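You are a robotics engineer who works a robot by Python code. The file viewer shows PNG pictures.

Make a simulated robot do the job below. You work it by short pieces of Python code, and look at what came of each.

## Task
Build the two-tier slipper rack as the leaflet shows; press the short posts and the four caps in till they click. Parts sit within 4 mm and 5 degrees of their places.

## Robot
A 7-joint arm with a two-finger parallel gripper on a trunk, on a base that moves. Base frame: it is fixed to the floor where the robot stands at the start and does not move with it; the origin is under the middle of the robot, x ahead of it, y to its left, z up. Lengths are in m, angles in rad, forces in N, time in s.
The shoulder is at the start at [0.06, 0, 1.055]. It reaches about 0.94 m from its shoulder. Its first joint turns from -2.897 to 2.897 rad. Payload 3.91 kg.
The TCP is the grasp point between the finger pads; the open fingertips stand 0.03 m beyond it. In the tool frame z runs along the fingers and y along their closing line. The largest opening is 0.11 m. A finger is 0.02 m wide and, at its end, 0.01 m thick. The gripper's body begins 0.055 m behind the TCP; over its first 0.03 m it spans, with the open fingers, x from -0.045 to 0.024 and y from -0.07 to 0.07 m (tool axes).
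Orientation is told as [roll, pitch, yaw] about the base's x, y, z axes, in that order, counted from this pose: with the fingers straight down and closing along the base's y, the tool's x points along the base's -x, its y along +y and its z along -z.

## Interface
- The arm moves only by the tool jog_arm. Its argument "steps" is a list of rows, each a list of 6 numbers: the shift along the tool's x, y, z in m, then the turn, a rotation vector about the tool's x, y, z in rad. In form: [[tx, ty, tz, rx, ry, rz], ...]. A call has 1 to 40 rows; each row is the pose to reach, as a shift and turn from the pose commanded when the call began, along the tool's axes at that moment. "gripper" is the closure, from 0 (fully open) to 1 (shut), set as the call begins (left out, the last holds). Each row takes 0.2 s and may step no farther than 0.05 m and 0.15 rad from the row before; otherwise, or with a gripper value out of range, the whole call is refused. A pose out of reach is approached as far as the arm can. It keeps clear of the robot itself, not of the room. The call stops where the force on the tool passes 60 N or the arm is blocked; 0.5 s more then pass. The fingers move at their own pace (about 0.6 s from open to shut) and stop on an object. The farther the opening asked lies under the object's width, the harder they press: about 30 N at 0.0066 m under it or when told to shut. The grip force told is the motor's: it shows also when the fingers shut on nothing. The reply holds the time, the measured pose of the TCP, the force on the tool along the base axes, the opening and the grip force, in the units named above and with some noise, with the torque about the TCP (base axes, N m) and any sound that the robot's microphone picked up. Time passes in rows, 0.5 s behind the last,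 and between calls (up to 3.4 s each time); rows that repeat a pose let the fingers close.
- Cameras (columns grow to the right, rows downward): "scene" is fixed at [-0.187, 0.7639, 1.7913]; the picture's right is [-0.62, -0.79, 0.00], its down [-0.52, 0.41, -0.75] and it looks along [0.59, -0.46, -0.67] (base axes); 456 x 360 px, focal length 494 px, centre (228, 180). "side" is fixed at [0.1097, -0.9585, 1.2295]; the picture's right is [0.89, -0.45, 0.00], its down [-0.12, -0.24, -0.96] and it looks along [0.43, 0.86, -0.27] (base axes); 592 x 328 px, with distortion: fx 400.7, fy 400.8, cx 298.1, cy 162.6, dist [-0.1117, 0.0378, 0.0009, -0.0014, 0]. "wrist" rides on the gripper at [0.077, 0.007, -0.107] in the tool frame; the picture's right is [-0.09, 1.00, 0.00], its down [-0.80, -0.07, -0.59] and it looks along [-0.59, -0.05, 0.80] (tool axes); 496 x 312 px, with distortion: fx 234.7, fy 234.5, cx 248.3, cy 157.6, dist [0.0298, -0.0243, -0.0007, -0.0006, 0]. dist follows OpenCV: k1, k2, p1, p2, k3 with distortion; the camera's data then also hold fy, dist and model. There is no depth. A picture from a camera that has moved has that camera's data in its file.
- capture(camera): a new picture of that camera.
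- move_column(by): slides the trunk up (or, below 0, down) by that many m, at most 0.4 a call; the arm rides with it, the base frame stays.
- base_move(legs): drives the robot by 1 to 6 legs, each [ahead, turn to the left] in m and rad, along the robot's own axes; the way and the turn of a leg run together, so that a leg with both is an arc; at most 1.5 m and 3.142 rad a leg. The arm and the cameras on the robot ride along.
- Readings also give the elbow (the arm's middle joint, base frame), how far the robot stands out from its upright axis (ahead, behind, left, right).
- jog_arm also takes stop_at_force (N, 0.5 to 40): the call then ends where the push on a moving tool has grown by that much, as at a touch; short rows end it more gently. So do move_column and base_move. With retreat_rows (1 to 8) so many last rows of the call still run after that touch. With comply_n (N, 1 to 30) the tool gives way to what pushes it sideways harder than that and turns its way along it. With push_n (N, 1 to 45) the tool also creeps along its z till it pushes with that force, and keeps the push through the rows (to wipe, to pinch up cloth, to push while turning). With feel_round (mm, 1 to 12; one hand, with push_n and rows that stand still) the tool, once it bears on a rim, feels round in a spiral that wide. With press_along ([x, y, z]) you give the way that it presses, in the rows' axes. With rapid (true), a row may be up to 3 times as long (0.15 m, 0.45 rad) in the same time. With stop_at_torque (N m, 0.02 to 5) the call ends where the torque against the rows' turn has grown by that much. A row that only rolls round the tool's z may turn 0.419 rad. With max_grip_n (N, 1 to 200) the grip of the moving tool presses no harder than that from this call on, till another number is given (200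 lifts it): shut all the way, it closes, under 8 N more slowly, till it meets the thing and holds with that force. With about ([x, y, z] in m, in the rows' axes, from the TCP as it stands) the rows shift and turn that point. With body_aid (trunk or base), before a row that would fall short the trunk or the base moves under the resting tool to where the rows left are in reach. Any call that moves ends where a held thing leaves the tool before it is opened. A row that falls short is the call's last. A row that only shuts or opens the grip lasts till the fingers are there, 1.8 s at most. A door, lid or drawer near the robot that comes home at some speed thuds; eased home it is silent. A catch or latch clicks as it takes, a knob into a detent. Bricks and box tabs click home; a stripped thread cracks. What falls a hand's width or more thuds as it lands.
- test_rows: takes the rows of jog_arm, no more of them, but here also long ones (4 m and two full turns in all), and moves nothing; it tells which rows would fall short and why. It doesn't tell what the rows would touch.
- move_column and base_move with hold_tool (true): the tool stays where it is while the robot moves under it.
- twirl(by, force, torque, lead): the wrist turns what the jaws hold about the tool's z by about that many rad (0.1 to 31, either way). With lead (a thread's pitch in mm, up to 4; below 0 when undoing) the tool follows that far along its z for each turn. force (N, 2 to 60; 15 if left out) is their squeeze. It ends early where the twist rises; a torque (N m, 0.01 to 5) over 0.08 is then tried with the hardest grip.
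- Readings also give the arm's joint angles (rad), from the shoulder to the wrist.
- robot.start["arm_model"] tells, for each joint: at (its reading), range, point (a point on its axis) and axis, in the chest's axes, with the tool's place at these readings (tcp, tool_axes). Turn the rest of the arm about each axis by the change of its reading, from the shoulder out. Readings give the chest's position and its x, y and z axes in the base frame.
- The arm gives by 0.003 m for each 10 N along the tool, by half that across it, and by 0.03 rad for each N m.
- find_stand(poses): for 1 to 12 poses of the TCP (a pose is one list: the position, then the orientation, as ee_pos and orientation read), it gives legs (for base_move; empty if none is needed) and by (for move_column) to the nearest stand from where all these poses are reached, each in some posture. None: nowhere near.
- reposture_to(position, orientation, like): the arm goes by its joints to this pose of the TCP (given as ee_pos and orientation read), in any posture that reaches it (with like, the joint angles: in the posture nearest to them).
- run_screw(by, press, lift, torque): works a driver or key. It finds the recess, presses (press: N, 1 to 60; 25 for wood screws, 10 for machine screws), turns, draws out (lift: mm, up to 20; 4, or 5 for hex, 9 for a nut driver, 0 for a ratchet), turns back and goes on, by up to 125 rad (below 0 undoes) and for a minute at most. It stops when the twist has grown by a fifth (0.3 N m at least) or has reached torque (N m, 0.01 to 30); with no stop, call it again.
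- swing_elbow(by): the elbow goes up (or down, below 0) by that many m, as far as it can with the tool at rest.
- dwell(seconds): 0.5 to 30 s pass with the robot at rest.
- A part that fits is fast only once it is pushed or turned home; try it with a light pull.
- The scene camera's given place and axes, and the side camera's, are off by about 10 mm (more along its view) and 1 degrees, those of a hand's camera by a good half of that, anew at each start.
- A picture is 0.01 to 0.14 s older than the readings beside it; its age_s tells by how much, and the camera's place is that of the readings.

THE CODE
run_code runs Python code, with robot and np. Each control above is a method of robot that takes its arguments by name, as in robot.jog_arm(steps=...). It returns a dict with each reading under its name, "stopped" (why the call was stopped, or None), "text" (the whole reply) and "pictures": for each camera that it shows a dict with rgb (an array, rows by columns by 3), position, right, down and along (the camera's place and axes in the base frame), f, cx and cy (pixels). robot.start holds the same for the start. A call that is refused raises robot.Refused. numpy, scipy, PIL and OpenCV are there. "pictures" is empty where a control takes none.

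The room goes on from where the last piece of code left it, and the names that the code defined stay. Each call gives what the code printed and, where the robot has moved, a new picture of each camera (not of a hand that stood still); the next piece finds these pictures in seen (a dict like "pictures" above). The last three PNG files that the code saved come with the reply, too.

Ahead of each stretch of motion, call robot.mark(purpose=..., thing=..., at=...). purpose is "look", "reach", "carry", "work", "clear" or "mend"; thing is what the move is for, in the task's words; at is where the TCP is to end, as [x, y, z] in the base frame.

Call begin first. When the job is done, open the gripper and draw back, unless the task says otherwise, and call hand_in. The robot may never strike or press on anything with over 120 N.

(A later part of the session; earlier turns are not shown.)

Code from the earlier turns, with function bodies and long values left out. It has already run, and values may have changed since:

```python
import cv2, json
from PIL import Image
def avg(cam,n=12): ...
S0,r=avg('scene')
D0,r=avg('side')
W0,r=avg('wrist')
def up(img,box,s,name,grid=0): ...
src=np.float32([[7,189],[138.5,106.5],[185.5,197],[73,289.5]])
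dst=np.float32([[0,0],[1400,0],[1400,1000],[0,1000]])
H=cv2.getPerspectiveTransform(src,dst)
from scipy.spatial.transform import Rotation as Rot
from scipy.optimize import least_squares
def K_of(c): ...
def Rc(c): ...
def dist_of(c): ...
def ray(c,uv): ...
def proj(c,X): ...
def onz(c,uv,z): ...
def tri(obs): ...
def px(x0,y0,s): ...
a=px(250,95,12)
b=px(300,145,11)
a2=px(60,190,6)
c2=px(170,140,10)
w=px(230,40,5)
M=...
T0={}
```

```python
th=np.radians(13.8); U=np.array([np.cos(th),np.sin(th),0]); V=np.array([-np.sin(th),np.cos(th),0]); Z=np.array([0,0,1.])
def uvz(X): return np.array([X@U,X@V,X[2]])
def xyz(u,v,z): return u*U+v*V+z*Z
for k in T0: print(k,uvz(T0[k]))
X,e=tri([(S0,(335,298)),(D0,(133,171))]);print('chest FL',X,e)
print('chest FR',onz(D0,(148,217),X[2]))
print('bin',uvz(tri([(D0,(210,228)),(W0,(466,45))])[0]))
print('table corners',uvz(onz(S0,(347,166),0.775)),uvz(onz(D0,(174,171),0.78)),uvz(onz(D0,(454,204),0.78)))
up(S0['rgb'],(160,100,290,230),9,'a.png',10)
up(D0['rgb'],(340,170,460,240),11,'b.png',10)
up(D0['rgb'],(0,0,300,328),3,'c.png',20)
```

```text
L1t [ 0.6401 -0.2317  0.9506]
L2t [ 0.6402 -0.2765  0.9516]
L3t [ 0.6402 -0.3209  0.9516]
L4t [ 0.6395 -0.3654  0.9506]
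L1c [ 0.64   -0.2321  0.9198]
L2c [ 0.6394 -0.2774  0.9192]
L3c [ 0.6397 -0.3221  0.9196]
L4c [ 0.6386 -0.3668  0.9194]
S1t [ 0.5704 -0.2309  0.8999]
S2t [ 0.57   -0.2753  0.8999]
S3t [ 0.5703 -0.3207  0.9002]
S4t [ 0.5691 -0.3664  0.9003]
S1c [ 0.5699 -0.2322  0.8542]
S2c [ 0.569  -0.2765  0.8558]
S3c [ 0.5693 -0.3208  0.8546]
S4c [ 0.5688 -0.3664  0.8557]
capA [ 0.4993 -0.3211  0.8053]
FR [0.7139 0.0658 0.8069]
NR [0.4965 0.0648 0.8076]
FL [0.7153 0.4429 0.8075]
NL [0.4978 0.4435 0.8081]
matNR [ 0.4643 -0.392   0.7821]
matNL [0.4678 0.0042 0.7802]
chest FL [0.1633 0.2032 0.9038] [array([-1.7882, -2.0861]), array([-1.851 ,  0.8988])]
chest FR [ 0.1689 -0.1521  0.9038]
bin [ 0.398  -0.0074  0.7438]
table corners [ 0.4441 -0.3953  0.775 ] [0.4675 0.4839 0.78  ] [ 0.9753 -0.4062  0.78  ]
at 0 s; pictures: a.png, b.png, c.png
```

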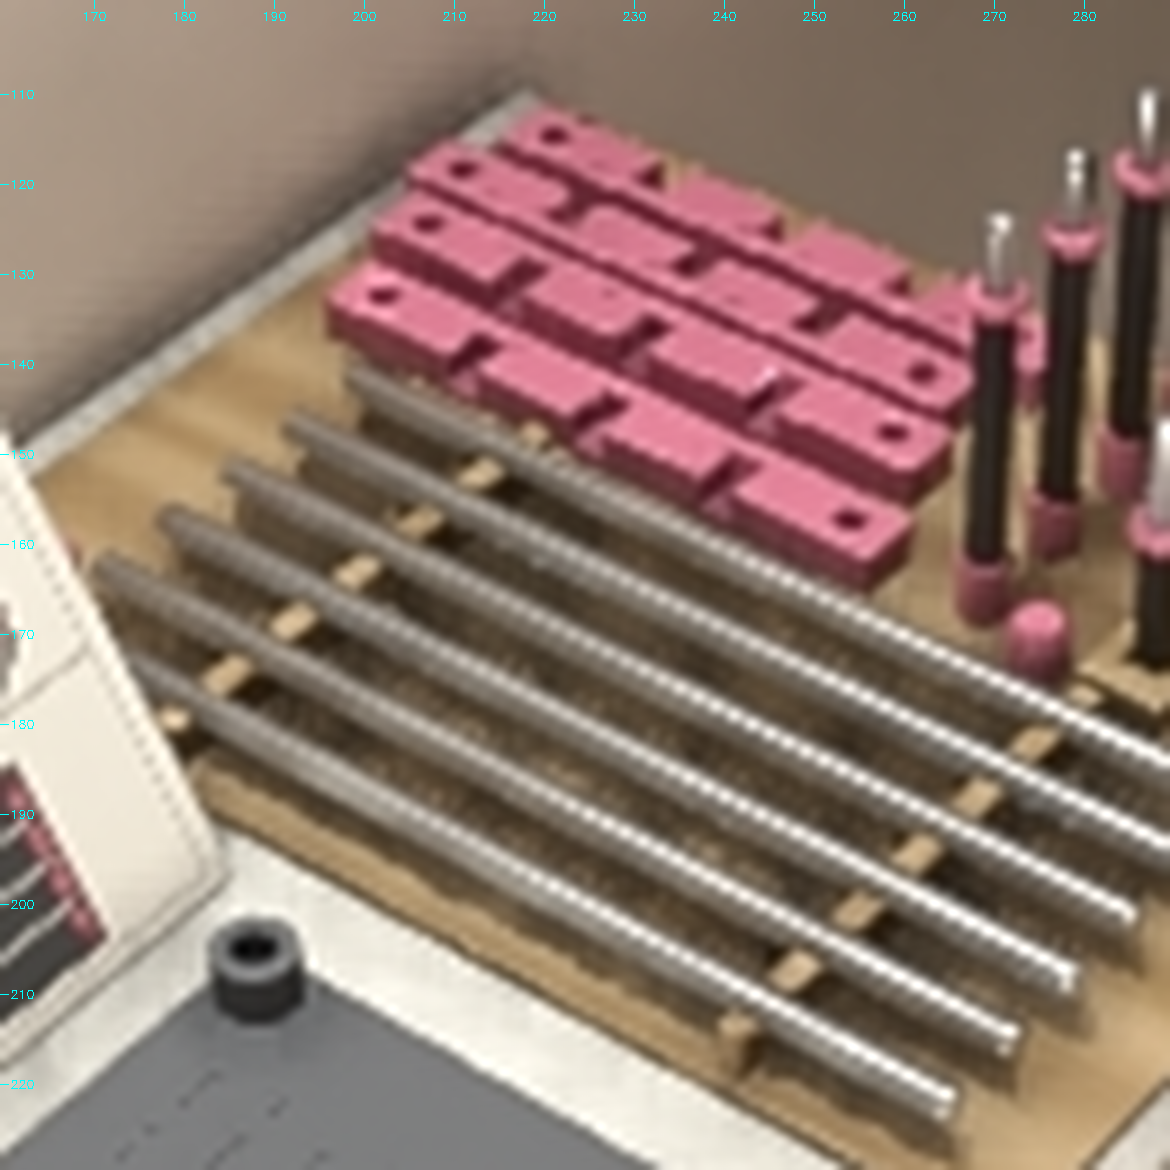

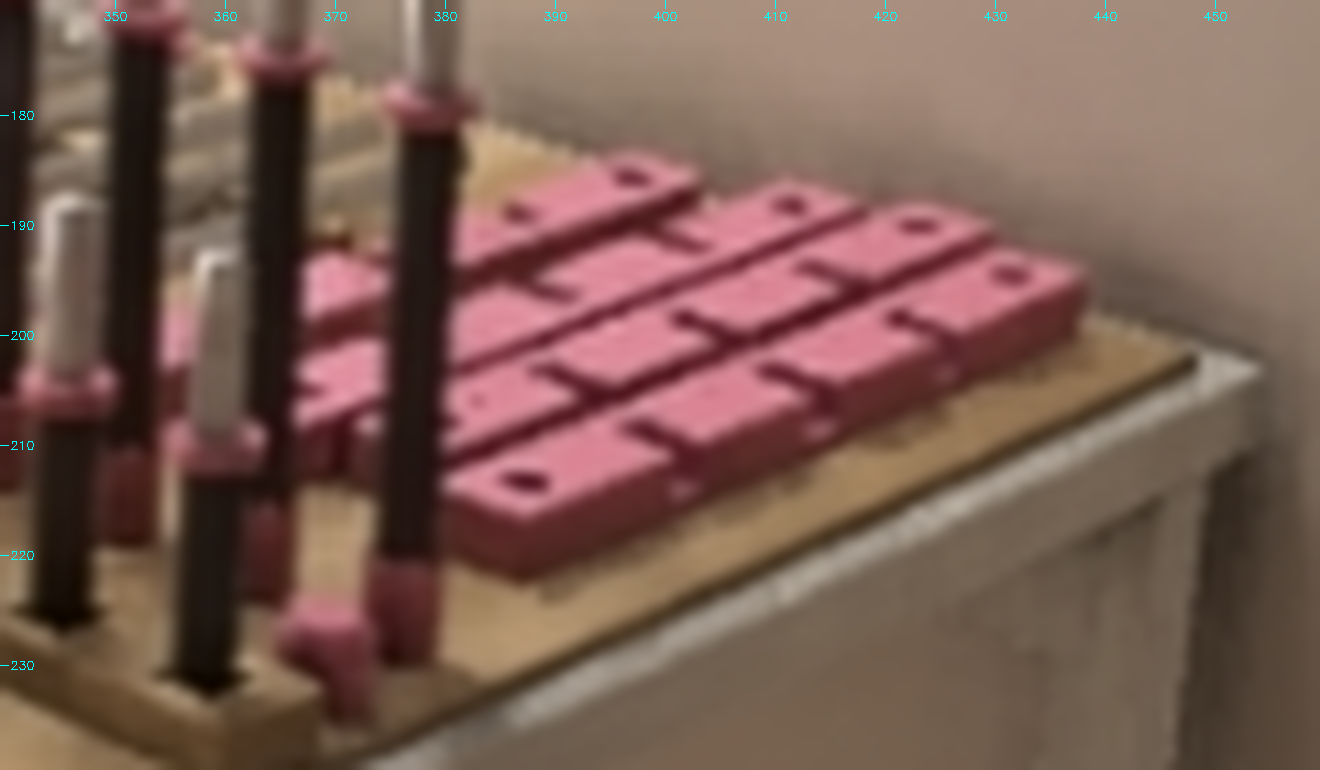

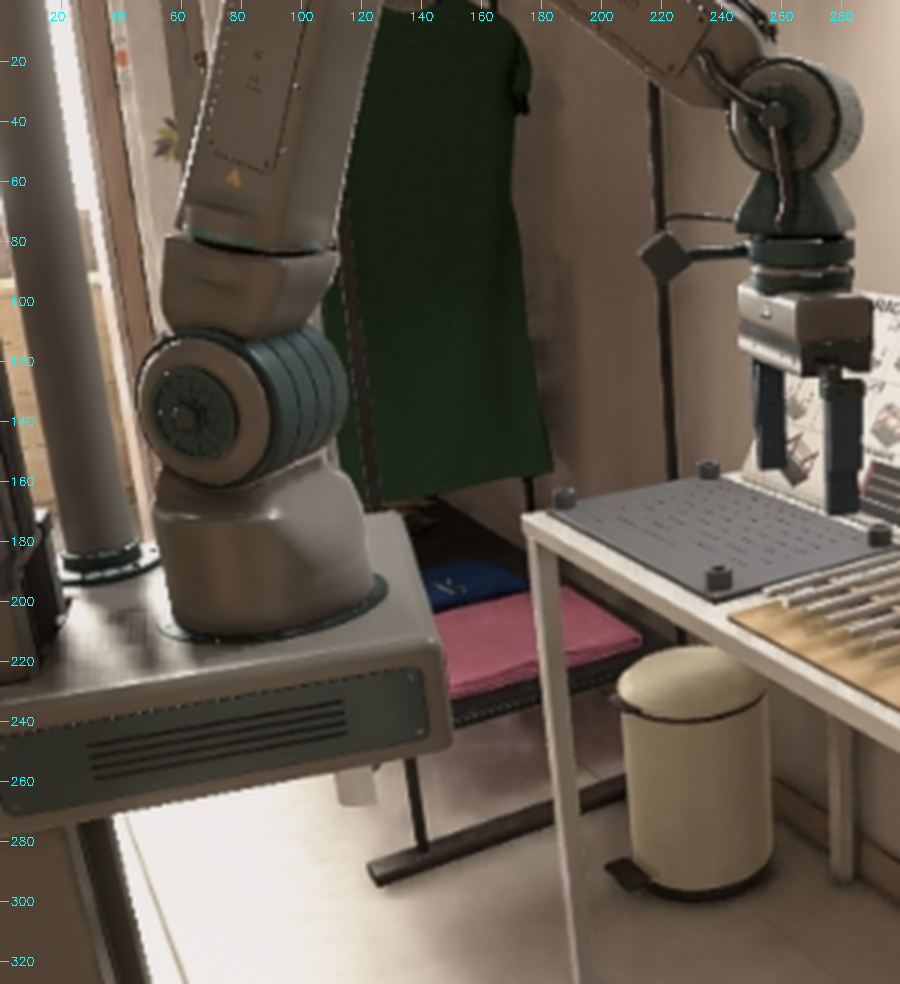

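```python
a3=px(160,100,9); b3=px(340,170,11)
M.update({'B1f':(a3(383,295),b3(630,177)),'B2f':(a3(428,223),b3(790,204)),'B3f':(a3(461,169),b3(918,225)),'B4f':(a3(553,134),b3(1010,273))})
for k in ['B1f','B2f','B3f','B4f']:
    X,e=tri([(S0,M[k][0]),(D0,M[k][1])]); T0[k]=X; print(k,uvz(X),np.round(e,1))
for k,p in [('B1n',a3(849,519)),('B2n',a3(892,432)),('B3n',a3(922,373))]: print(k,uvz(onz(S0,p,0.8)))
print('B4n',uvz(onz(D0,b3(523,481),0.8)))
for p in [(950,1105),(1012,1038),(1072,975),(1130,912)]: print('rod near',uvz(onz(S0,a3(*p),0.805)))
for p in [(100,565),(165,515),(228,467),(290,427),(350,375)]: print('rod far',uvz(onz(S0,a3(*p),0.805)))
print('capD',uvz(onz(S0,(166,160),0.8)),'capB',uvz(onz(S0,a(304,885),0.805)),'capC',uvz(onz(D0,b(765,895),0.805)))
print('leaflet TR',uvz(tri([(S0,(138.5,106.5)),(D0,(343,105))])[0]),'BR',uvz(tri([(S0,(185.5,197)),(D0,(312.5,179.5))])[0]))
print('leaflet TL',uvz(onz(S0,(7,189),1.03)),'BL',uvz(onz(S0,(73,289.5),0.78)))
AM=robot.start['arm_model']
def fk(q):
    Rr=np.eye(3);t=np.zeros(3);pts=[]
    for i in range(7):
        ax=np.array(AM['axis'][i]);p=np.array(AM['point'][i])
        Ri=Rot.from_rotvec(ax/np.linalg.norm(ax)*(q[i]-AM['at'][i])).as_matrix()
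        pts.append(Rr@p+t)
        t=t+Rr@(p-Ri@p); Rr=Rr@Ri
    return Rr@np.array(AM['tcp'])+t,Rr@np.array(AM['tool_axes']).T,pts
q=np.array(AM['at'])
for q4 in [0.035,0.3,0.6,1,1.5,2,2.3,2.565]:
    qq=q.copy();qq[3]=q4; print(q4,np.linalg.norm(fk(qq)[2][5]-fk(qq)[2][1]))
```

```text
B1f [ 0.9098 -0.2299  0.8022] [[-0.6 -2.3]
 [-1.5  1.9]]
B2f [ 0.9256 -0.2755  0.8024] [[-0.5 -2.2]
 [-1.5  1.9]]
B3f [ 0.9382 -0.3109  0.8026] [[-0.5 -2.1]
 [-1.5  1.9]]
B4f [ 0.9238 -0.3505  0.803 ] [[-0.4 -1.9]
 [-1.4  1.8]]
B1n [ 0.6865 -0.2231  0.8   ]
B2n [ 0.7034 -0.2729  0.8   ]
B3n [ 0.715  -0.3083  0.8   ]
B4n [ 0.7213 -0.3418  0.8   ]
rod near [ 0.4941 -0.0085  0.805 ]
rod near [ 0.4952 -0.0435  0.805 ]
rod near [ 0.4959 -0.0778  0.805 ]
rod near [ 0.4971 -0.1127  0.805 ]
rod far [ 0.8726 -0.0376  0.805 ]
rod far [ 0.8734 -0.0718  0.805 ]
rod far [ 0.8741 -0.1057  0.805 ]
rod far [ 0.8719 -0.1366  0.805 ]
rod far [ 0.875  -0.1733  0.805 ]
capD [ 0.8962 -0.0411  0.8   ] capB [ 0.6006 -0.214   0.805 ] capC [ 0.6113 -0.3697  0.805 ]
leaflet TR [0.9143 0.024  1.0361] BR [0.7636 0.0244 0.786 ]
leaflet TL [0.9007 0.4481 1.03  ] BL [0.749  0.4486 0.78  ]
0.035 0.731281444338976
0.3 0.7331790249076856
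0.6 0.7198490770716065
1 0.6770780464692494
1.5 0.5860489635929521
2 0.4587376394504529
2.3 0.3682135352638337
2.565 0.2814866050627251
at 0 s; pictures: none, as the robot has not moved
```

```python
LOG={}
def snap(name,cams=('wrist','scene','side'),n=6):
    out={}
    for cam in cams:
        ps=[robot.capture(camera=cam)['pictures'][cam] for i in range(n)]
        p=dict(ps[-1]); p['rgb']=np.clip(np.mean([x['rgb'].astype(np.float32) for x in ps],0)+0.5,0,255).astype(np.uint8)
        for k in ['position','right','down','along']: p[k]=np.mean([x[k] for x in ps],0)
        p['sd']=np.std([x['position'] for x in ps],0)
        out[cam]=p
    out['r']={k:v for k,v in last.items() if k!='pictures'}
    LOG[name]=out
    return out
last=robot.start
s=snap('start'); print(s['wrist']['position'],s['wrist']['sd'],s['wrist']['right'],s['wrist']['down'],s['wrist']['along'])
robot.mark(purpose='reach',thing='short post',at=[0.60,-0.10,1.034])
last=robot.base_move(legs=[[0.147,0.30]])
print(last['text'])
s=snap('base'); print(s['wrist']['position'],s['wrist']['sd'])
up(s['wrist']['rgb'],(0,0,496,220),3,'a.png',20)
```

```text
[ 0.3192 -0.2451  1.1415] [0. 0. 0.] [0.0875 0.9961 0.0003] [ 0.8012 -0.0706  0.5941] [ 0.5919 -0.0518 -0.8043]
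time_s: 1.6
ee_pos: [0.599, -0.1034, 1.0352]
orientation: [0.001, 0.001, 0.297]
wrist_force: [0.6, 0.1, -0.1]
wrist_torque: [0.0, 0.03, -0.01]
width: 0.11
grip_force: 0.1
joint angles: [0.555, 0.215, -0.098, 1.997, 0.026, 0.932, -0.667]
elbow: [0.3167, 0.004, 1.419]
trunk travel left (down, up): [-0.5, 0.11]
robot x, y, heading: [0.1445, 0.02, 0.298]
stands out: [0.456, 0.25, 0.258, 0.322]
chest position: [0.1469, 0.022, 1.0529]
chest axes: [[0.9562, 0.2927, -0.0003], [-0.2927, 0.9562, 0.0], [0.0002, 0.0001, 1.0]]
[ 0.5235 -0.119   1.1427] [0. 0. 0.]
at 2 s; pictures: scene, wrist, side, a.png
```

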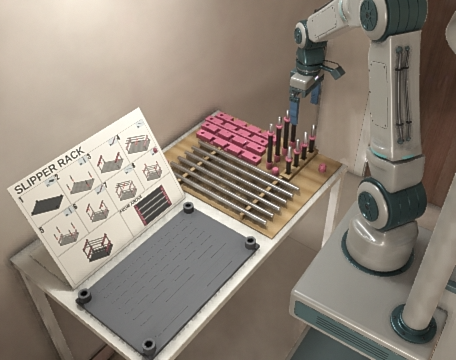

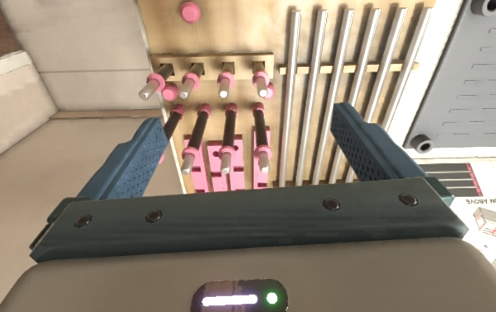

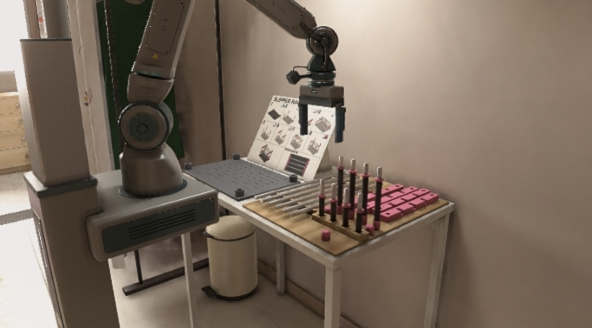

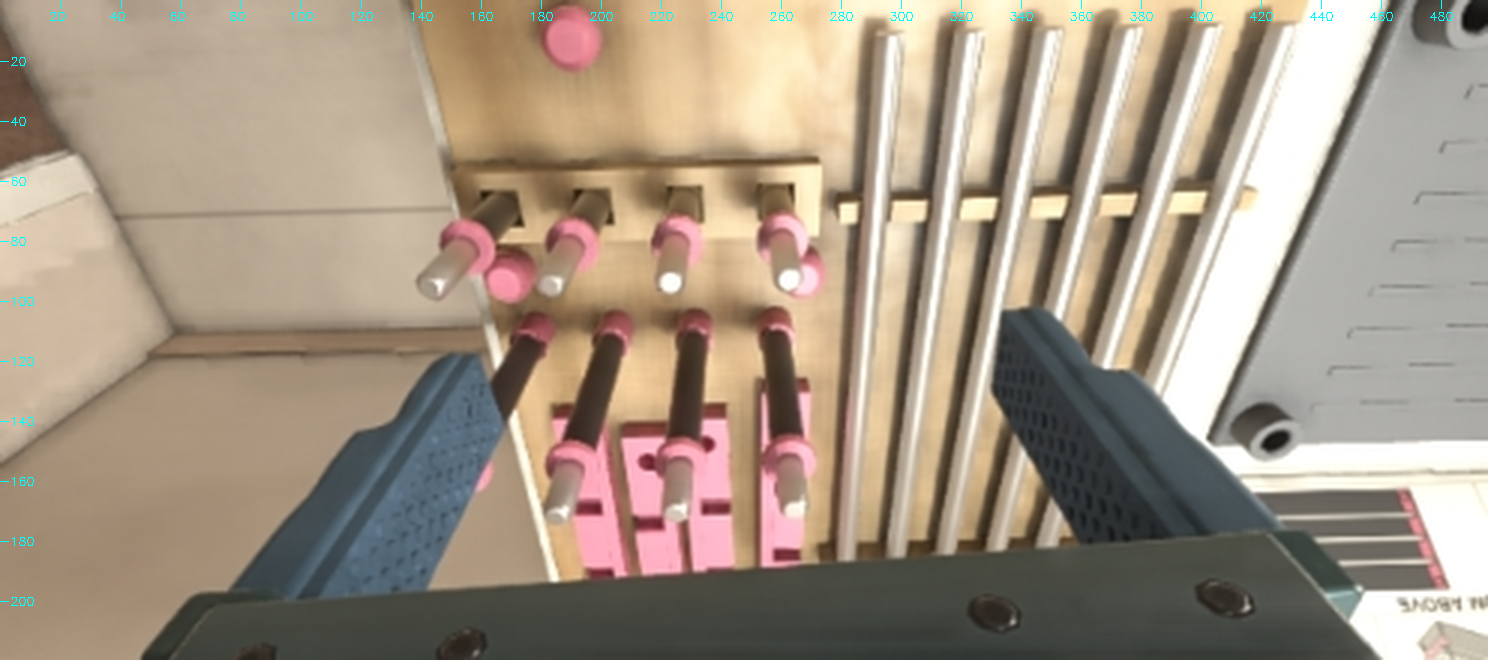

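```python
Wb=LOG['base']['wrist']
up(Wb['rgb'],(130,0,290,120),9,'a.png',10)
up(Wb['rgb'],(130,95,290,200),9,'b.png',10)
up(Wb['rgb'],(280,0,496,170),7,'c.png',10)
```

```text
at 2 s; pictures: a.png, b.png, c.png
```

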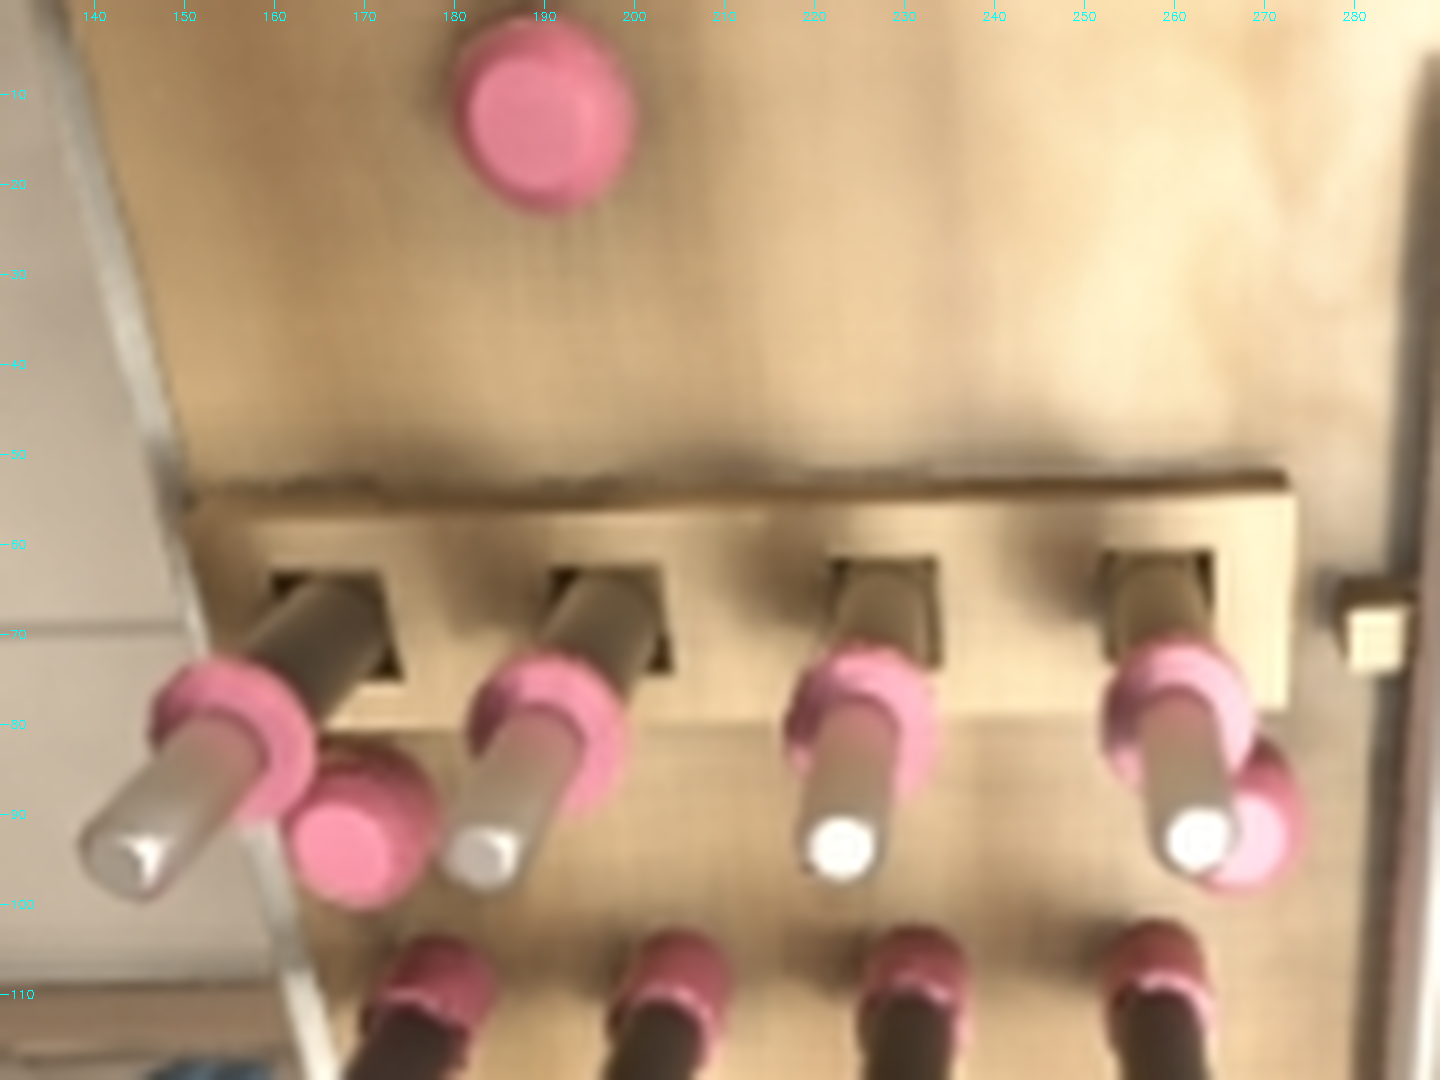

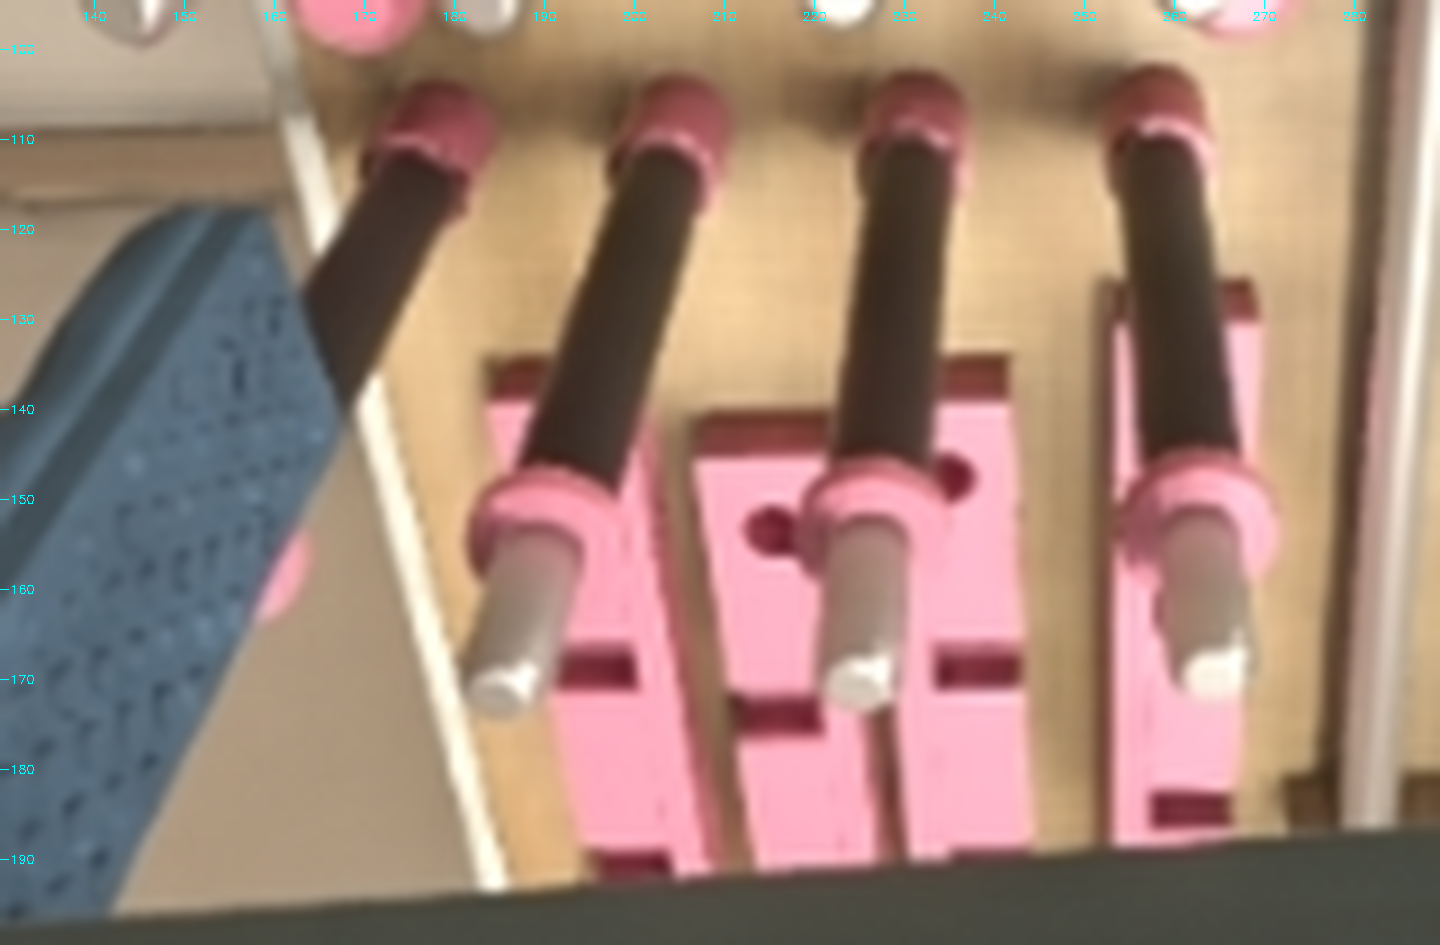

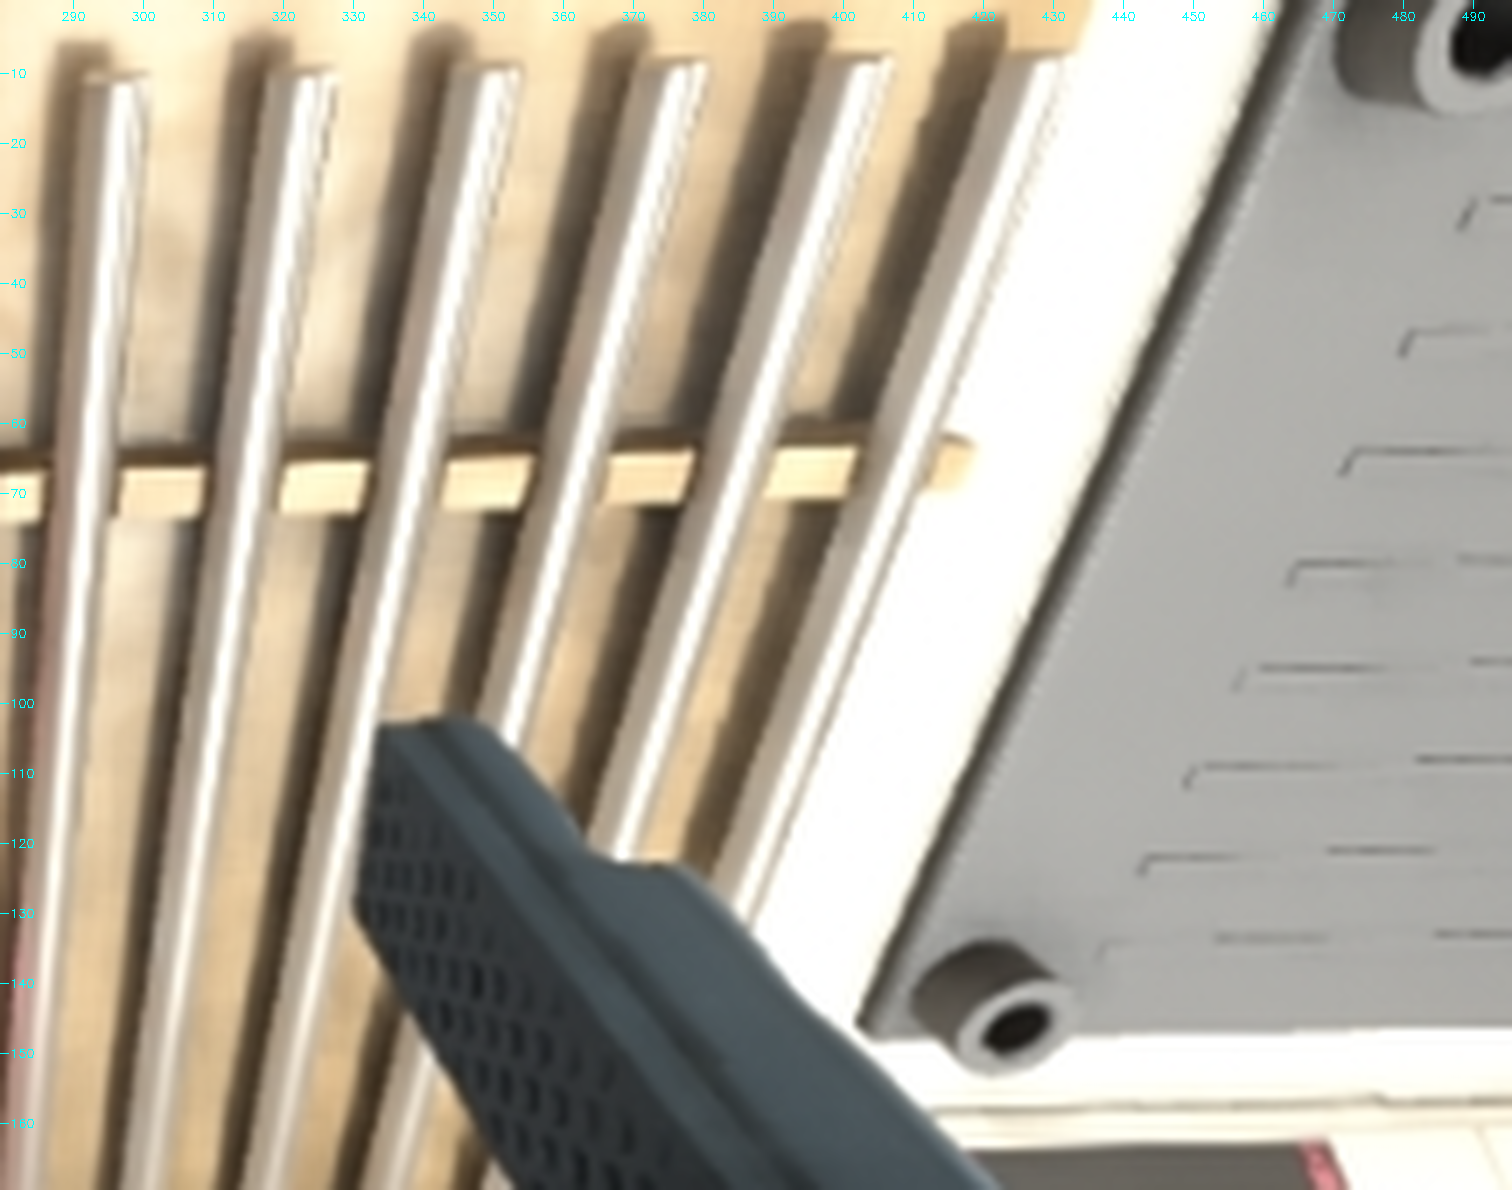

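```python
def toolR(r):
    return Rot.from_euler('xyz',r['orientation']).as_matrix()@np.diag([-1.,1,-1])
def tool2w(r,p): return np.array(r['ee_pos'])+np.atleast_2d(p)@toolR(r).T
def overlay(c,box,s,pts=(),lines=(),col=(0,255,0),grid=10):
    x0,y0,x1,y1=box
    im=cv2.resize(c['rgb'][y0:y1,x0:x1],None,fx=s,fy=s,interpolation=cv2.INTER_LANCZOS4).copy()
    f=lambda p:(int(round((p[0]-x0+0.5)*s*16)),int(round((p[1]-y0+0.5)*s*16)))
    for X in pts:
        cv2.circle(im,f(proj(c,X)[0]),2*16,col,-1,cv2.LINE_AA,4)
    for L in lines:
        P=proj(c,L)
        for i in range(len(P)-1): cv2.line(im,f(P[i]),f(P[i+1]),col,1,cv2.LINE_AA,4)
    if grid:
        for x in range((x0//grid+1)*grid,x1,grid):
            X=int((x-x0+0.5)*s); cv2.line(im,(X,0),(X,8),(0,255,255),1); cv2.putText(im,str(x),(X-12,20),0,0.4,(0,255,255),1)
        for y in range((y0//grid+1)*grid,y1,grid):
            Y=int((y-y0+0.5)*s); cv2.line(im,(0,Y),(8,Y),(0,255,255),1); cv2.putText(im,str(y),(10,Y+4),0,0.4,(0,255,255),1)
    return im
def save(name,*ims):
    h=max(i.shape[0] for i in ims)
    Image.fromarray(np.hstack([np.pad(i,((0,h-i.shape[0]),(0,4),(0,0))) for i in ims])).save(name)
def fingers(r,w=None):
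    w=r['width'] if w is None else w
    L=[]
    for sg in (1,-1):
        L.append(tool2w(r,[[.01,sg*w/2,.03],[-.01,sg*w/2,.03],[-.01,sg*(w/2+.01),.03],[.01,sg*(w/2+.01),.03],[.01,sg*w/2,.03]]))
        L.append(tool2w(r,[[.01,sg*w/2,.03],[.01,sg*w/2,-.03]])); L.append(tool2w(r,[[-.01,sg*w/2,.03],[-.01,sg*w/2,-.03]]))
    return L
s0,s1=LOG['start'],LOG['base']
save('a.png',overlay(s0['scene'],(370,80,430,145),11,lines=fingers(s0['r'])),overlay(s1['scene'],(275,70,335,135),11,lines=fingers(s1['r'])))
save('b.png',overlay(s0['side'],(240,115,300,180),11,lines=fingers(s0['r'])),overlay(s1['side'],(292,90,352,155),11,lines=fingers(s1['r'])))
save('c.png',overlay(s0['wrist'],(100,100,190,200),8,lines=fingers(s0['r'])),overlay(s0['wrist'],(315,90,405,190),8,lines=fingers(s0['r'])))
```

```text
at 2 s; pictures: a.png, b.png, c.png
```

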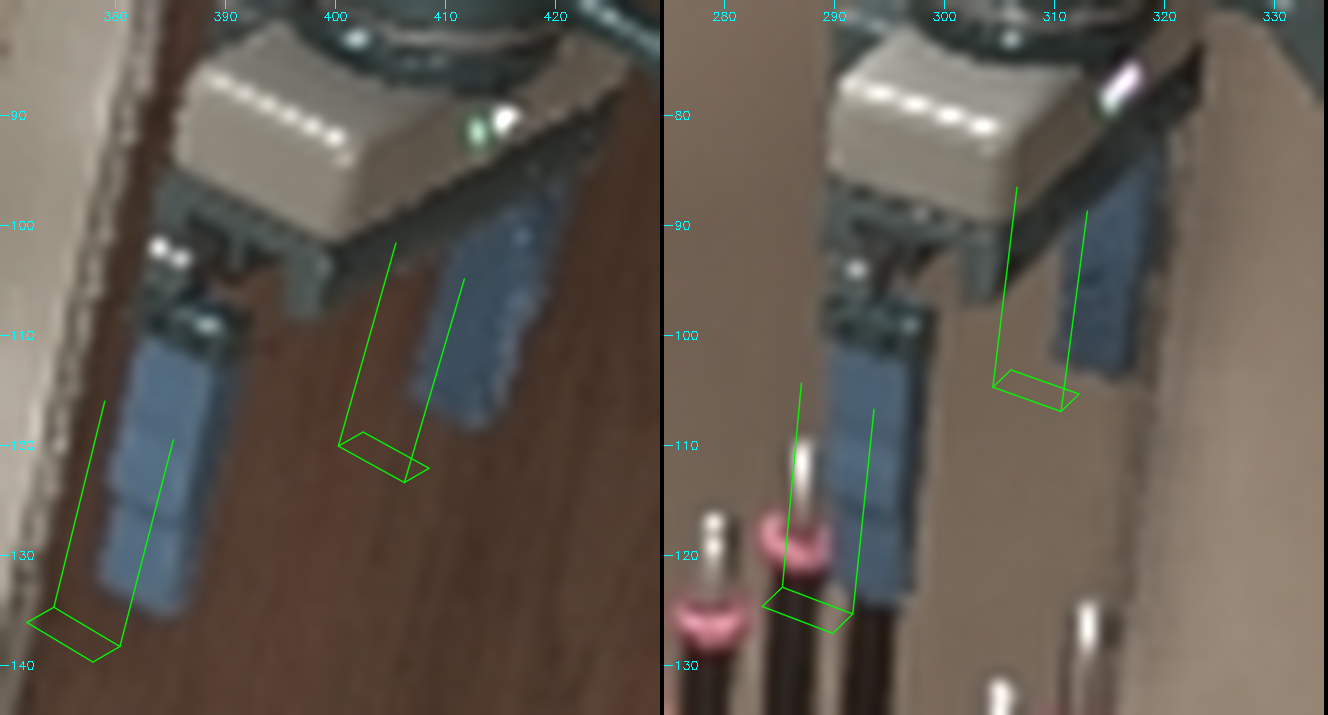

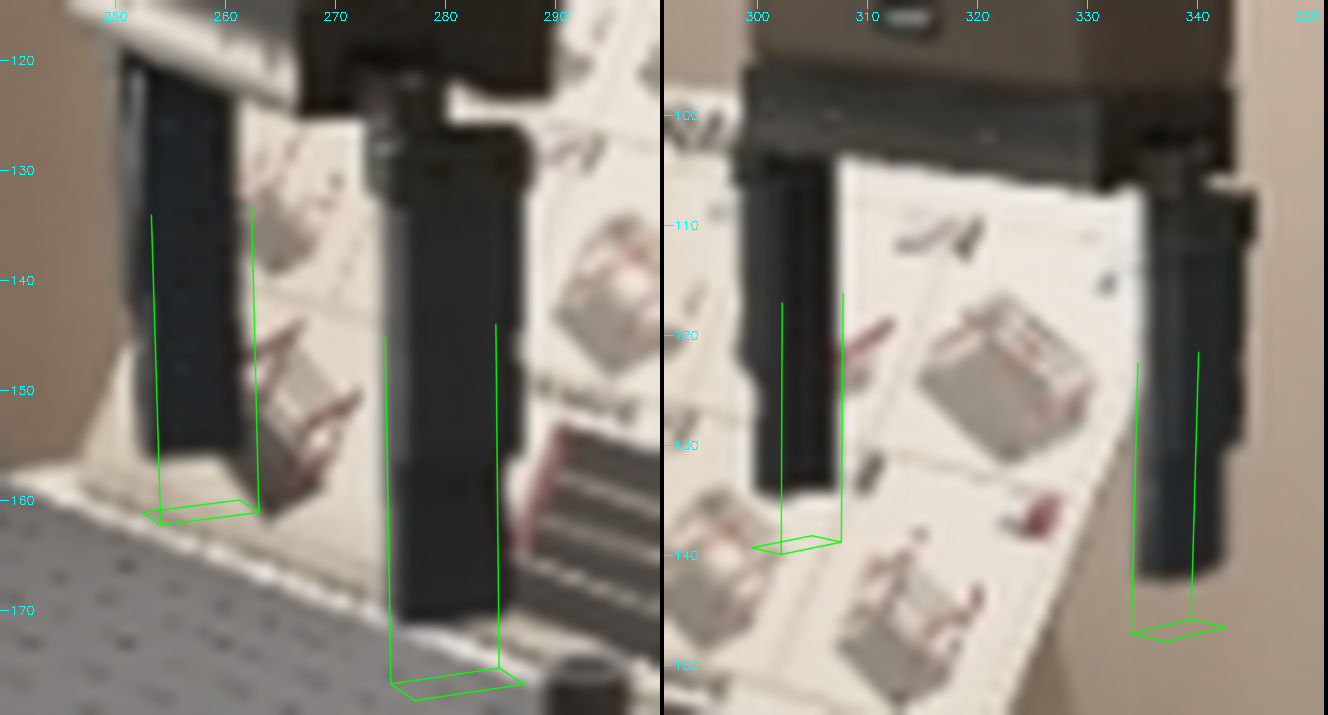

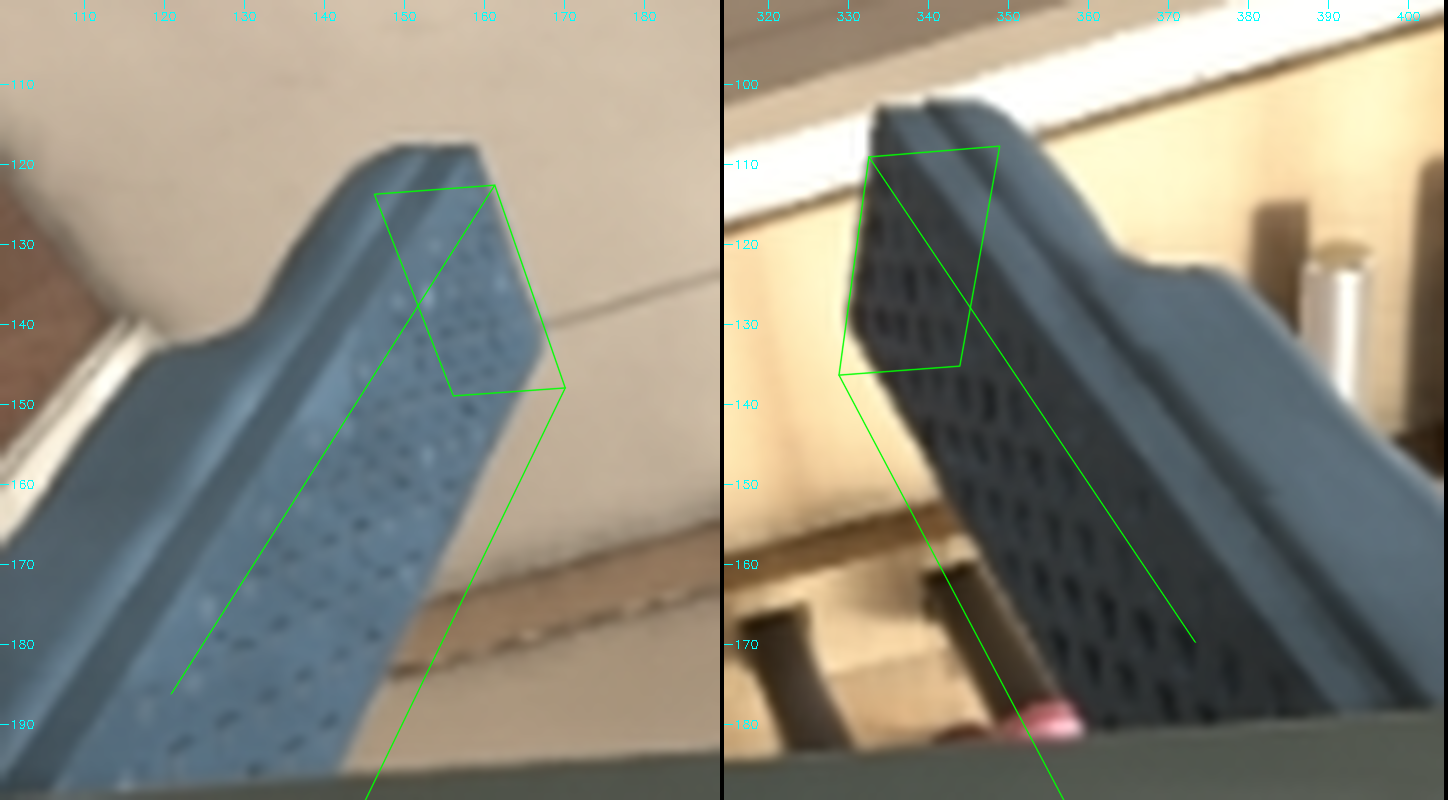

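```python
OBS=[]  # (snapname, cam, pointname or tool point, uv, sigma)
for k,(p,q) in M.items():
    OBS.append(('start','scene',k,p,0.5)); OBS.append(('start','side',k,q,0.5))
wa=px(130,0,9); wb=px(130,95,9); wc=px(280,0,7)
for k,p in {'S1t':wa(1199,838),'S2t':wa(841,848),'S3t':wa(483,857),'S4t':wa(130,860),'S1c':wa(1179,722),'S2c':wa(863,732),'S3c':wa(547,740),'S4c':wa(231,744),
 'capA':wa(530,122),'capB':wa(1243,835),'capC':wa(340,855),'L1t':wb(1213,677),'L2t':wb(858,684),'L3t':wb(500,690),'L1c':wb(1201,528),'L2c':wb(873,537),'L3c':wb(545,545),
 'FR':wc(1016,1028),'NR':wc(1487,42),'B3n':wb(773,531),'B2n':wb(948,479)}.items(): OBS.append(('base','wrist',k,p,0.4))
for k,p in {'capA':w(308,543),'matNR':w(103,487),'matNL':w(1290,145)}.items(): OBS.append(('start','wrist',k,p,0.5))
for k,p in {'capB':a(304,885),'B3n':a3(922,373),'B2n':a3(892,432)}.items(): OBS.append(('start','scene',k,p,0.5))
OBS.append(('start','side','capC',b(765,890),0.7))
# rod near ends
for i,(p,q,s_) in enumerate([(w(1250,291),wc(1040,54),a3(950,1105)),(w(1137,318),wc(857,58),a3(1012,1038)),(w(1026,349),wc(675,64),a3(1072,975)),(w(916,379),wc(488,68),a3(1130,912)),(w(808,409),wc(303,73),None)]):
    OBS.append(('start','wrist','Rn%d'%i,p,0.6)); OBS.append(('base','wrist','Rn%d'%i,q,0.6))
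    if s_: OBS.append(('start','scene','Rn%d'%i,s_,0.8))
h=0.055
l=px(100,100,8); r_=px(315,90,8)
OBS+=[('start','wrist',(.01,-h,.03),l(476,146),0.5),('start','wrist',(-.01,-h,.03),l(545,345),0.7),('start','wrist',(.01,h,.03),r_(151,105),0.5),('start','wrist',(-.01,h,.03),r_(124,325),0.7)]
p0=px(370,80,11);p1=px(275,70,11);q0=px(240,115,11);q1=px(292,90,11)
OBS+=[('start','scene',(-.01,-h,.03),p0(412,402),0.7),('start','scene',(.01,-h,.03),p0(478,435),0.7),('start','scene',(0,h+.009,.03),p0(133,600),0.7),
('base','scene',(-.01,-h,.03),p1(388,358),0.7),('base','scene',(.01,-h,.03),p1(457,381),0.7),('base','scene',(.01,h,.03),p1(252,590),0.9),
('start','side',(.01,h,.03),q0(157,460),0.7),('start','side',(0,-h-.005,.03),q0(447,617),0.7),('base','side',(.01,h,.03),q1(114,502),0.7),('base','side',(-.01,h,.03),q1(172,490),0.7),('base','side',(0,-h-.005,.03),q1(516,575),0.7)]
DEL={'scene':np.zeros(6),'side':np.zeros(6),'wrist':np.zeros(6)}
def corr(c,d):
    R=Rc(c); R2=R@Rot.from_rotvec(d[3:]).as_matrix()
    o=dict(c); o['position']=np.array(c['position'])+R@d[:3]; o['right'],o['down'],o['along']=R2.T
    return o
def cam(sn,cn): return corr(LOG[sn][cn],DEL[cn])
PT={}
def bundle(verbose=True,extra=None):
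    names=sorted({o[2] for o in OBS if isinstance(o[2],str)})
    for n in names:
        if n not in PT: PT[n]=tri([(cam(o[0],o[1]),o[3]) for o in OBS if o[2]==n])[0]
    cn=['scene','side','wrist']; idx={n:i for i,n in enumerate(names)}
    groups={}
    for o in OBS: groups.setdefault((o[0],o[1]),[]).append(o)
    def res(x,raw=False):
        D={c:x[6*i:6*i+6] for i,c in enumerate(cn)}; X=x[18:].reshape(-1,3); out=[];rw=[]
        for (sn,c),os_ in groups.items():
            cc=corr(LOG[sn][c],D[c])
            Pw=np.array([X[idx[o[2]]] if isinstance(o[2],str) else tool2w(LOG[sn]['r'],o[2])[0] for o in os_])
            e=proj(cc,Pw)-np.array([o[3] for o in os_]); rw+=list(zip(os_,e))
            out.append((e/np.array([o[4] for o in os_])[:,None]).ravel())
        if raw: return rw
        for c in cn:
            k=0.6 if c=='wrist' else 1
            out.append(D[c]/(k*np.array([.007,.007,.012,.012,.012,.012])))
        if extra: out.append(extra({n:X[idx[n]] for n in names}))
        return np.concatenate(out)
    x0=np.concatenate([DEL[c] for c in cn]+[PT[n] for n in names])
    s=least_squares(res,x0,loss='soft_l1',x_scale=0.001)
    for i,c in enumerate(cn): DEL[c]=s.x[6*i:6*i+6]
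    for n in names: PT[n]=s.x[18:].reshape(-1,3)[idx[n]]
    cov=np.linalg.inv(s.jac.T@s.jac); sd=np.sqrt(np.diag(cov))
    if verbose:
        for i,c in enumerate(cn): print(c,DEL[c],sd[6*i:6*i+6])
        for n in names: print(n,uvz(PT[n]),np.round(sd[18+3*idx[n]:21+3*idx[n]]*1000,1))
        rw=res(s.x,True); print('rms',np.sqrt(np.mean([e@e/2 for o,e in rw])))
        for o,e in rw:
            if np.linalg.norm(e)>2*o[4]: print('big',o[:3],e)
bundle()
for sn in ['start','base']:
    r=LOG[sn]['r'];c=LOG[sn]['wrist']; print(toolR(r).T@(c['position']-r['ee_pos']),Rot.from_matrix(toolR(r).T@Rc(c)).as_rotvec())
```

```text
scene [-0.0024 -0.0001 -0.0035 -0.0015 -0.0128  0.0205] [0.0056 0.0054 0.0048 0.0038 0.0039 0.003 ]
side [ 0.0015  0.008  -0.002  -0.0049 -0.0001  0.0019] [0.0027 0.0035 0.0046 0.0038 0.0027 0.0043]
wrist [-0.0028  0.0025  0.0023 -0.0054  0.0183  0.0074] [0.0007 0.0007 0.0005 0.0045 0.0035 0.0028]
B1f [ 0.9306 -0.2241  0.7866] [2.8 1.9 2.8]
B2f [ 0.9467 -0.2704  0.7866] [2.9 1.9 2.9]
B2n [ 0.7243 -0.2672  0.7884] [2.4 1.1 3. ]
B3f [ 0.9594 -0.3063  0.7866] [3.  2.  2.9]
B3n [ 0.7368 -0.3041  0.787 ] [2.8 1.2 3.3]
B4f [ 0.9448 -0.3463  0.7866] [3.  1.9 2.9]
FL [0.7351 0.4567 0.7935] [2.9 2.7 4. ]
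FR [0.7317 0.0766 0.7931] [1.5 1.8 2.4]
L1c [ 0.6544 -0.2249  0.9053] [1.3 0.7 1.7]
L1t [ 0.6547 -0.2255  0.9369] [1.2 0.6 1.5]
L2c [ 0.6545 -0.2704  0.9046] [1.4 0.6 1.7]
L2t [ 0.6539 -0.2704  0.9373] [1.4 0.6 1.6]
L3c [ 0.6544 -0.3158  0.9044] [1.4 0.7 1.7]
L3t [ 0.6535 -0.3154  0.9367] [1.6 0.6 1.7]
L4c [ 0.6536 -0.3612  0.904 ] [1.7 1.6 1.7]
L4t [ 0.6539 -0.36    0.9358] [1.7 1.6 1.7]
NL [0.5134 0.4577 0.7929] [2.6 2.5 4. ]
NR [0.5132 0.0769 0.7919] [1.2 1.5 2.2]
Rn0 [ 0.5164 -0.0054  0.787 ] [1.2 1.4 2.3]
Rn1 [ 0.5164 -0.0388  0.7857] [1.2 1.4 2.6]
Rn2 [ 0.5165 -0.0725  0.7857] [1.2 1.4 2.6]
Rn3 [ 0.5162 -0.1069  0.7857] [1.2 1.3 2.8]
Rn4 [ 0.5162 -0.1408  0.7847] [1.2 1.2 2.7]
S1c [ 0.5854 -0.2242  0.838 ] [1.1 0.8 1.7]
S1t [ 0.5845 -0.2244  0.8846] [0.9 0.6 1.6]
S2c [ 0.5848 -0.2695  0.8394] [1.1 0.8 1.8]
S2t [ 0.5843 -0.2695  0.8845] [1.  0.7 1.7]
S3c [ 0.585  -0.3148  0.8384] [1.2 0.9 1.8]
S3t [ 0.5842 -0.3146  0.8845] [1.  0.8 1.6]
S4c [ 0.5844 -0.3598  0.8386] [1.2 1.  1.7]
S4t [ 0.5837 -0.3591  0.8835] [1.1 0.9 1.6]
capA [ 0.5146 -0.3141  0.7855] [1.2 1.1 1.9]
capB [ 0.6216 -0.21    0.7897] [1.5 1.  2.7]
capC [ 0.6209 -0.3658  0.7875] [1.6 1.3 2.4]
matNL [0.4821 0.0157 0.7638] [1.4 1.6 2.2]
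matNR [ 0.4797 -0.383   0.7615] [1.6 1.4 1.9]
rms 0.25917548724186823
[ 0.0776  0.0081 -0.1072] [-0.4795 -0.5263  1.5962]
[ 0.0769  0.0073 -0.1074] [-0.4819 -0.5266  1.5956]
at 2 s; pictures: none, as the robot has not moved
```

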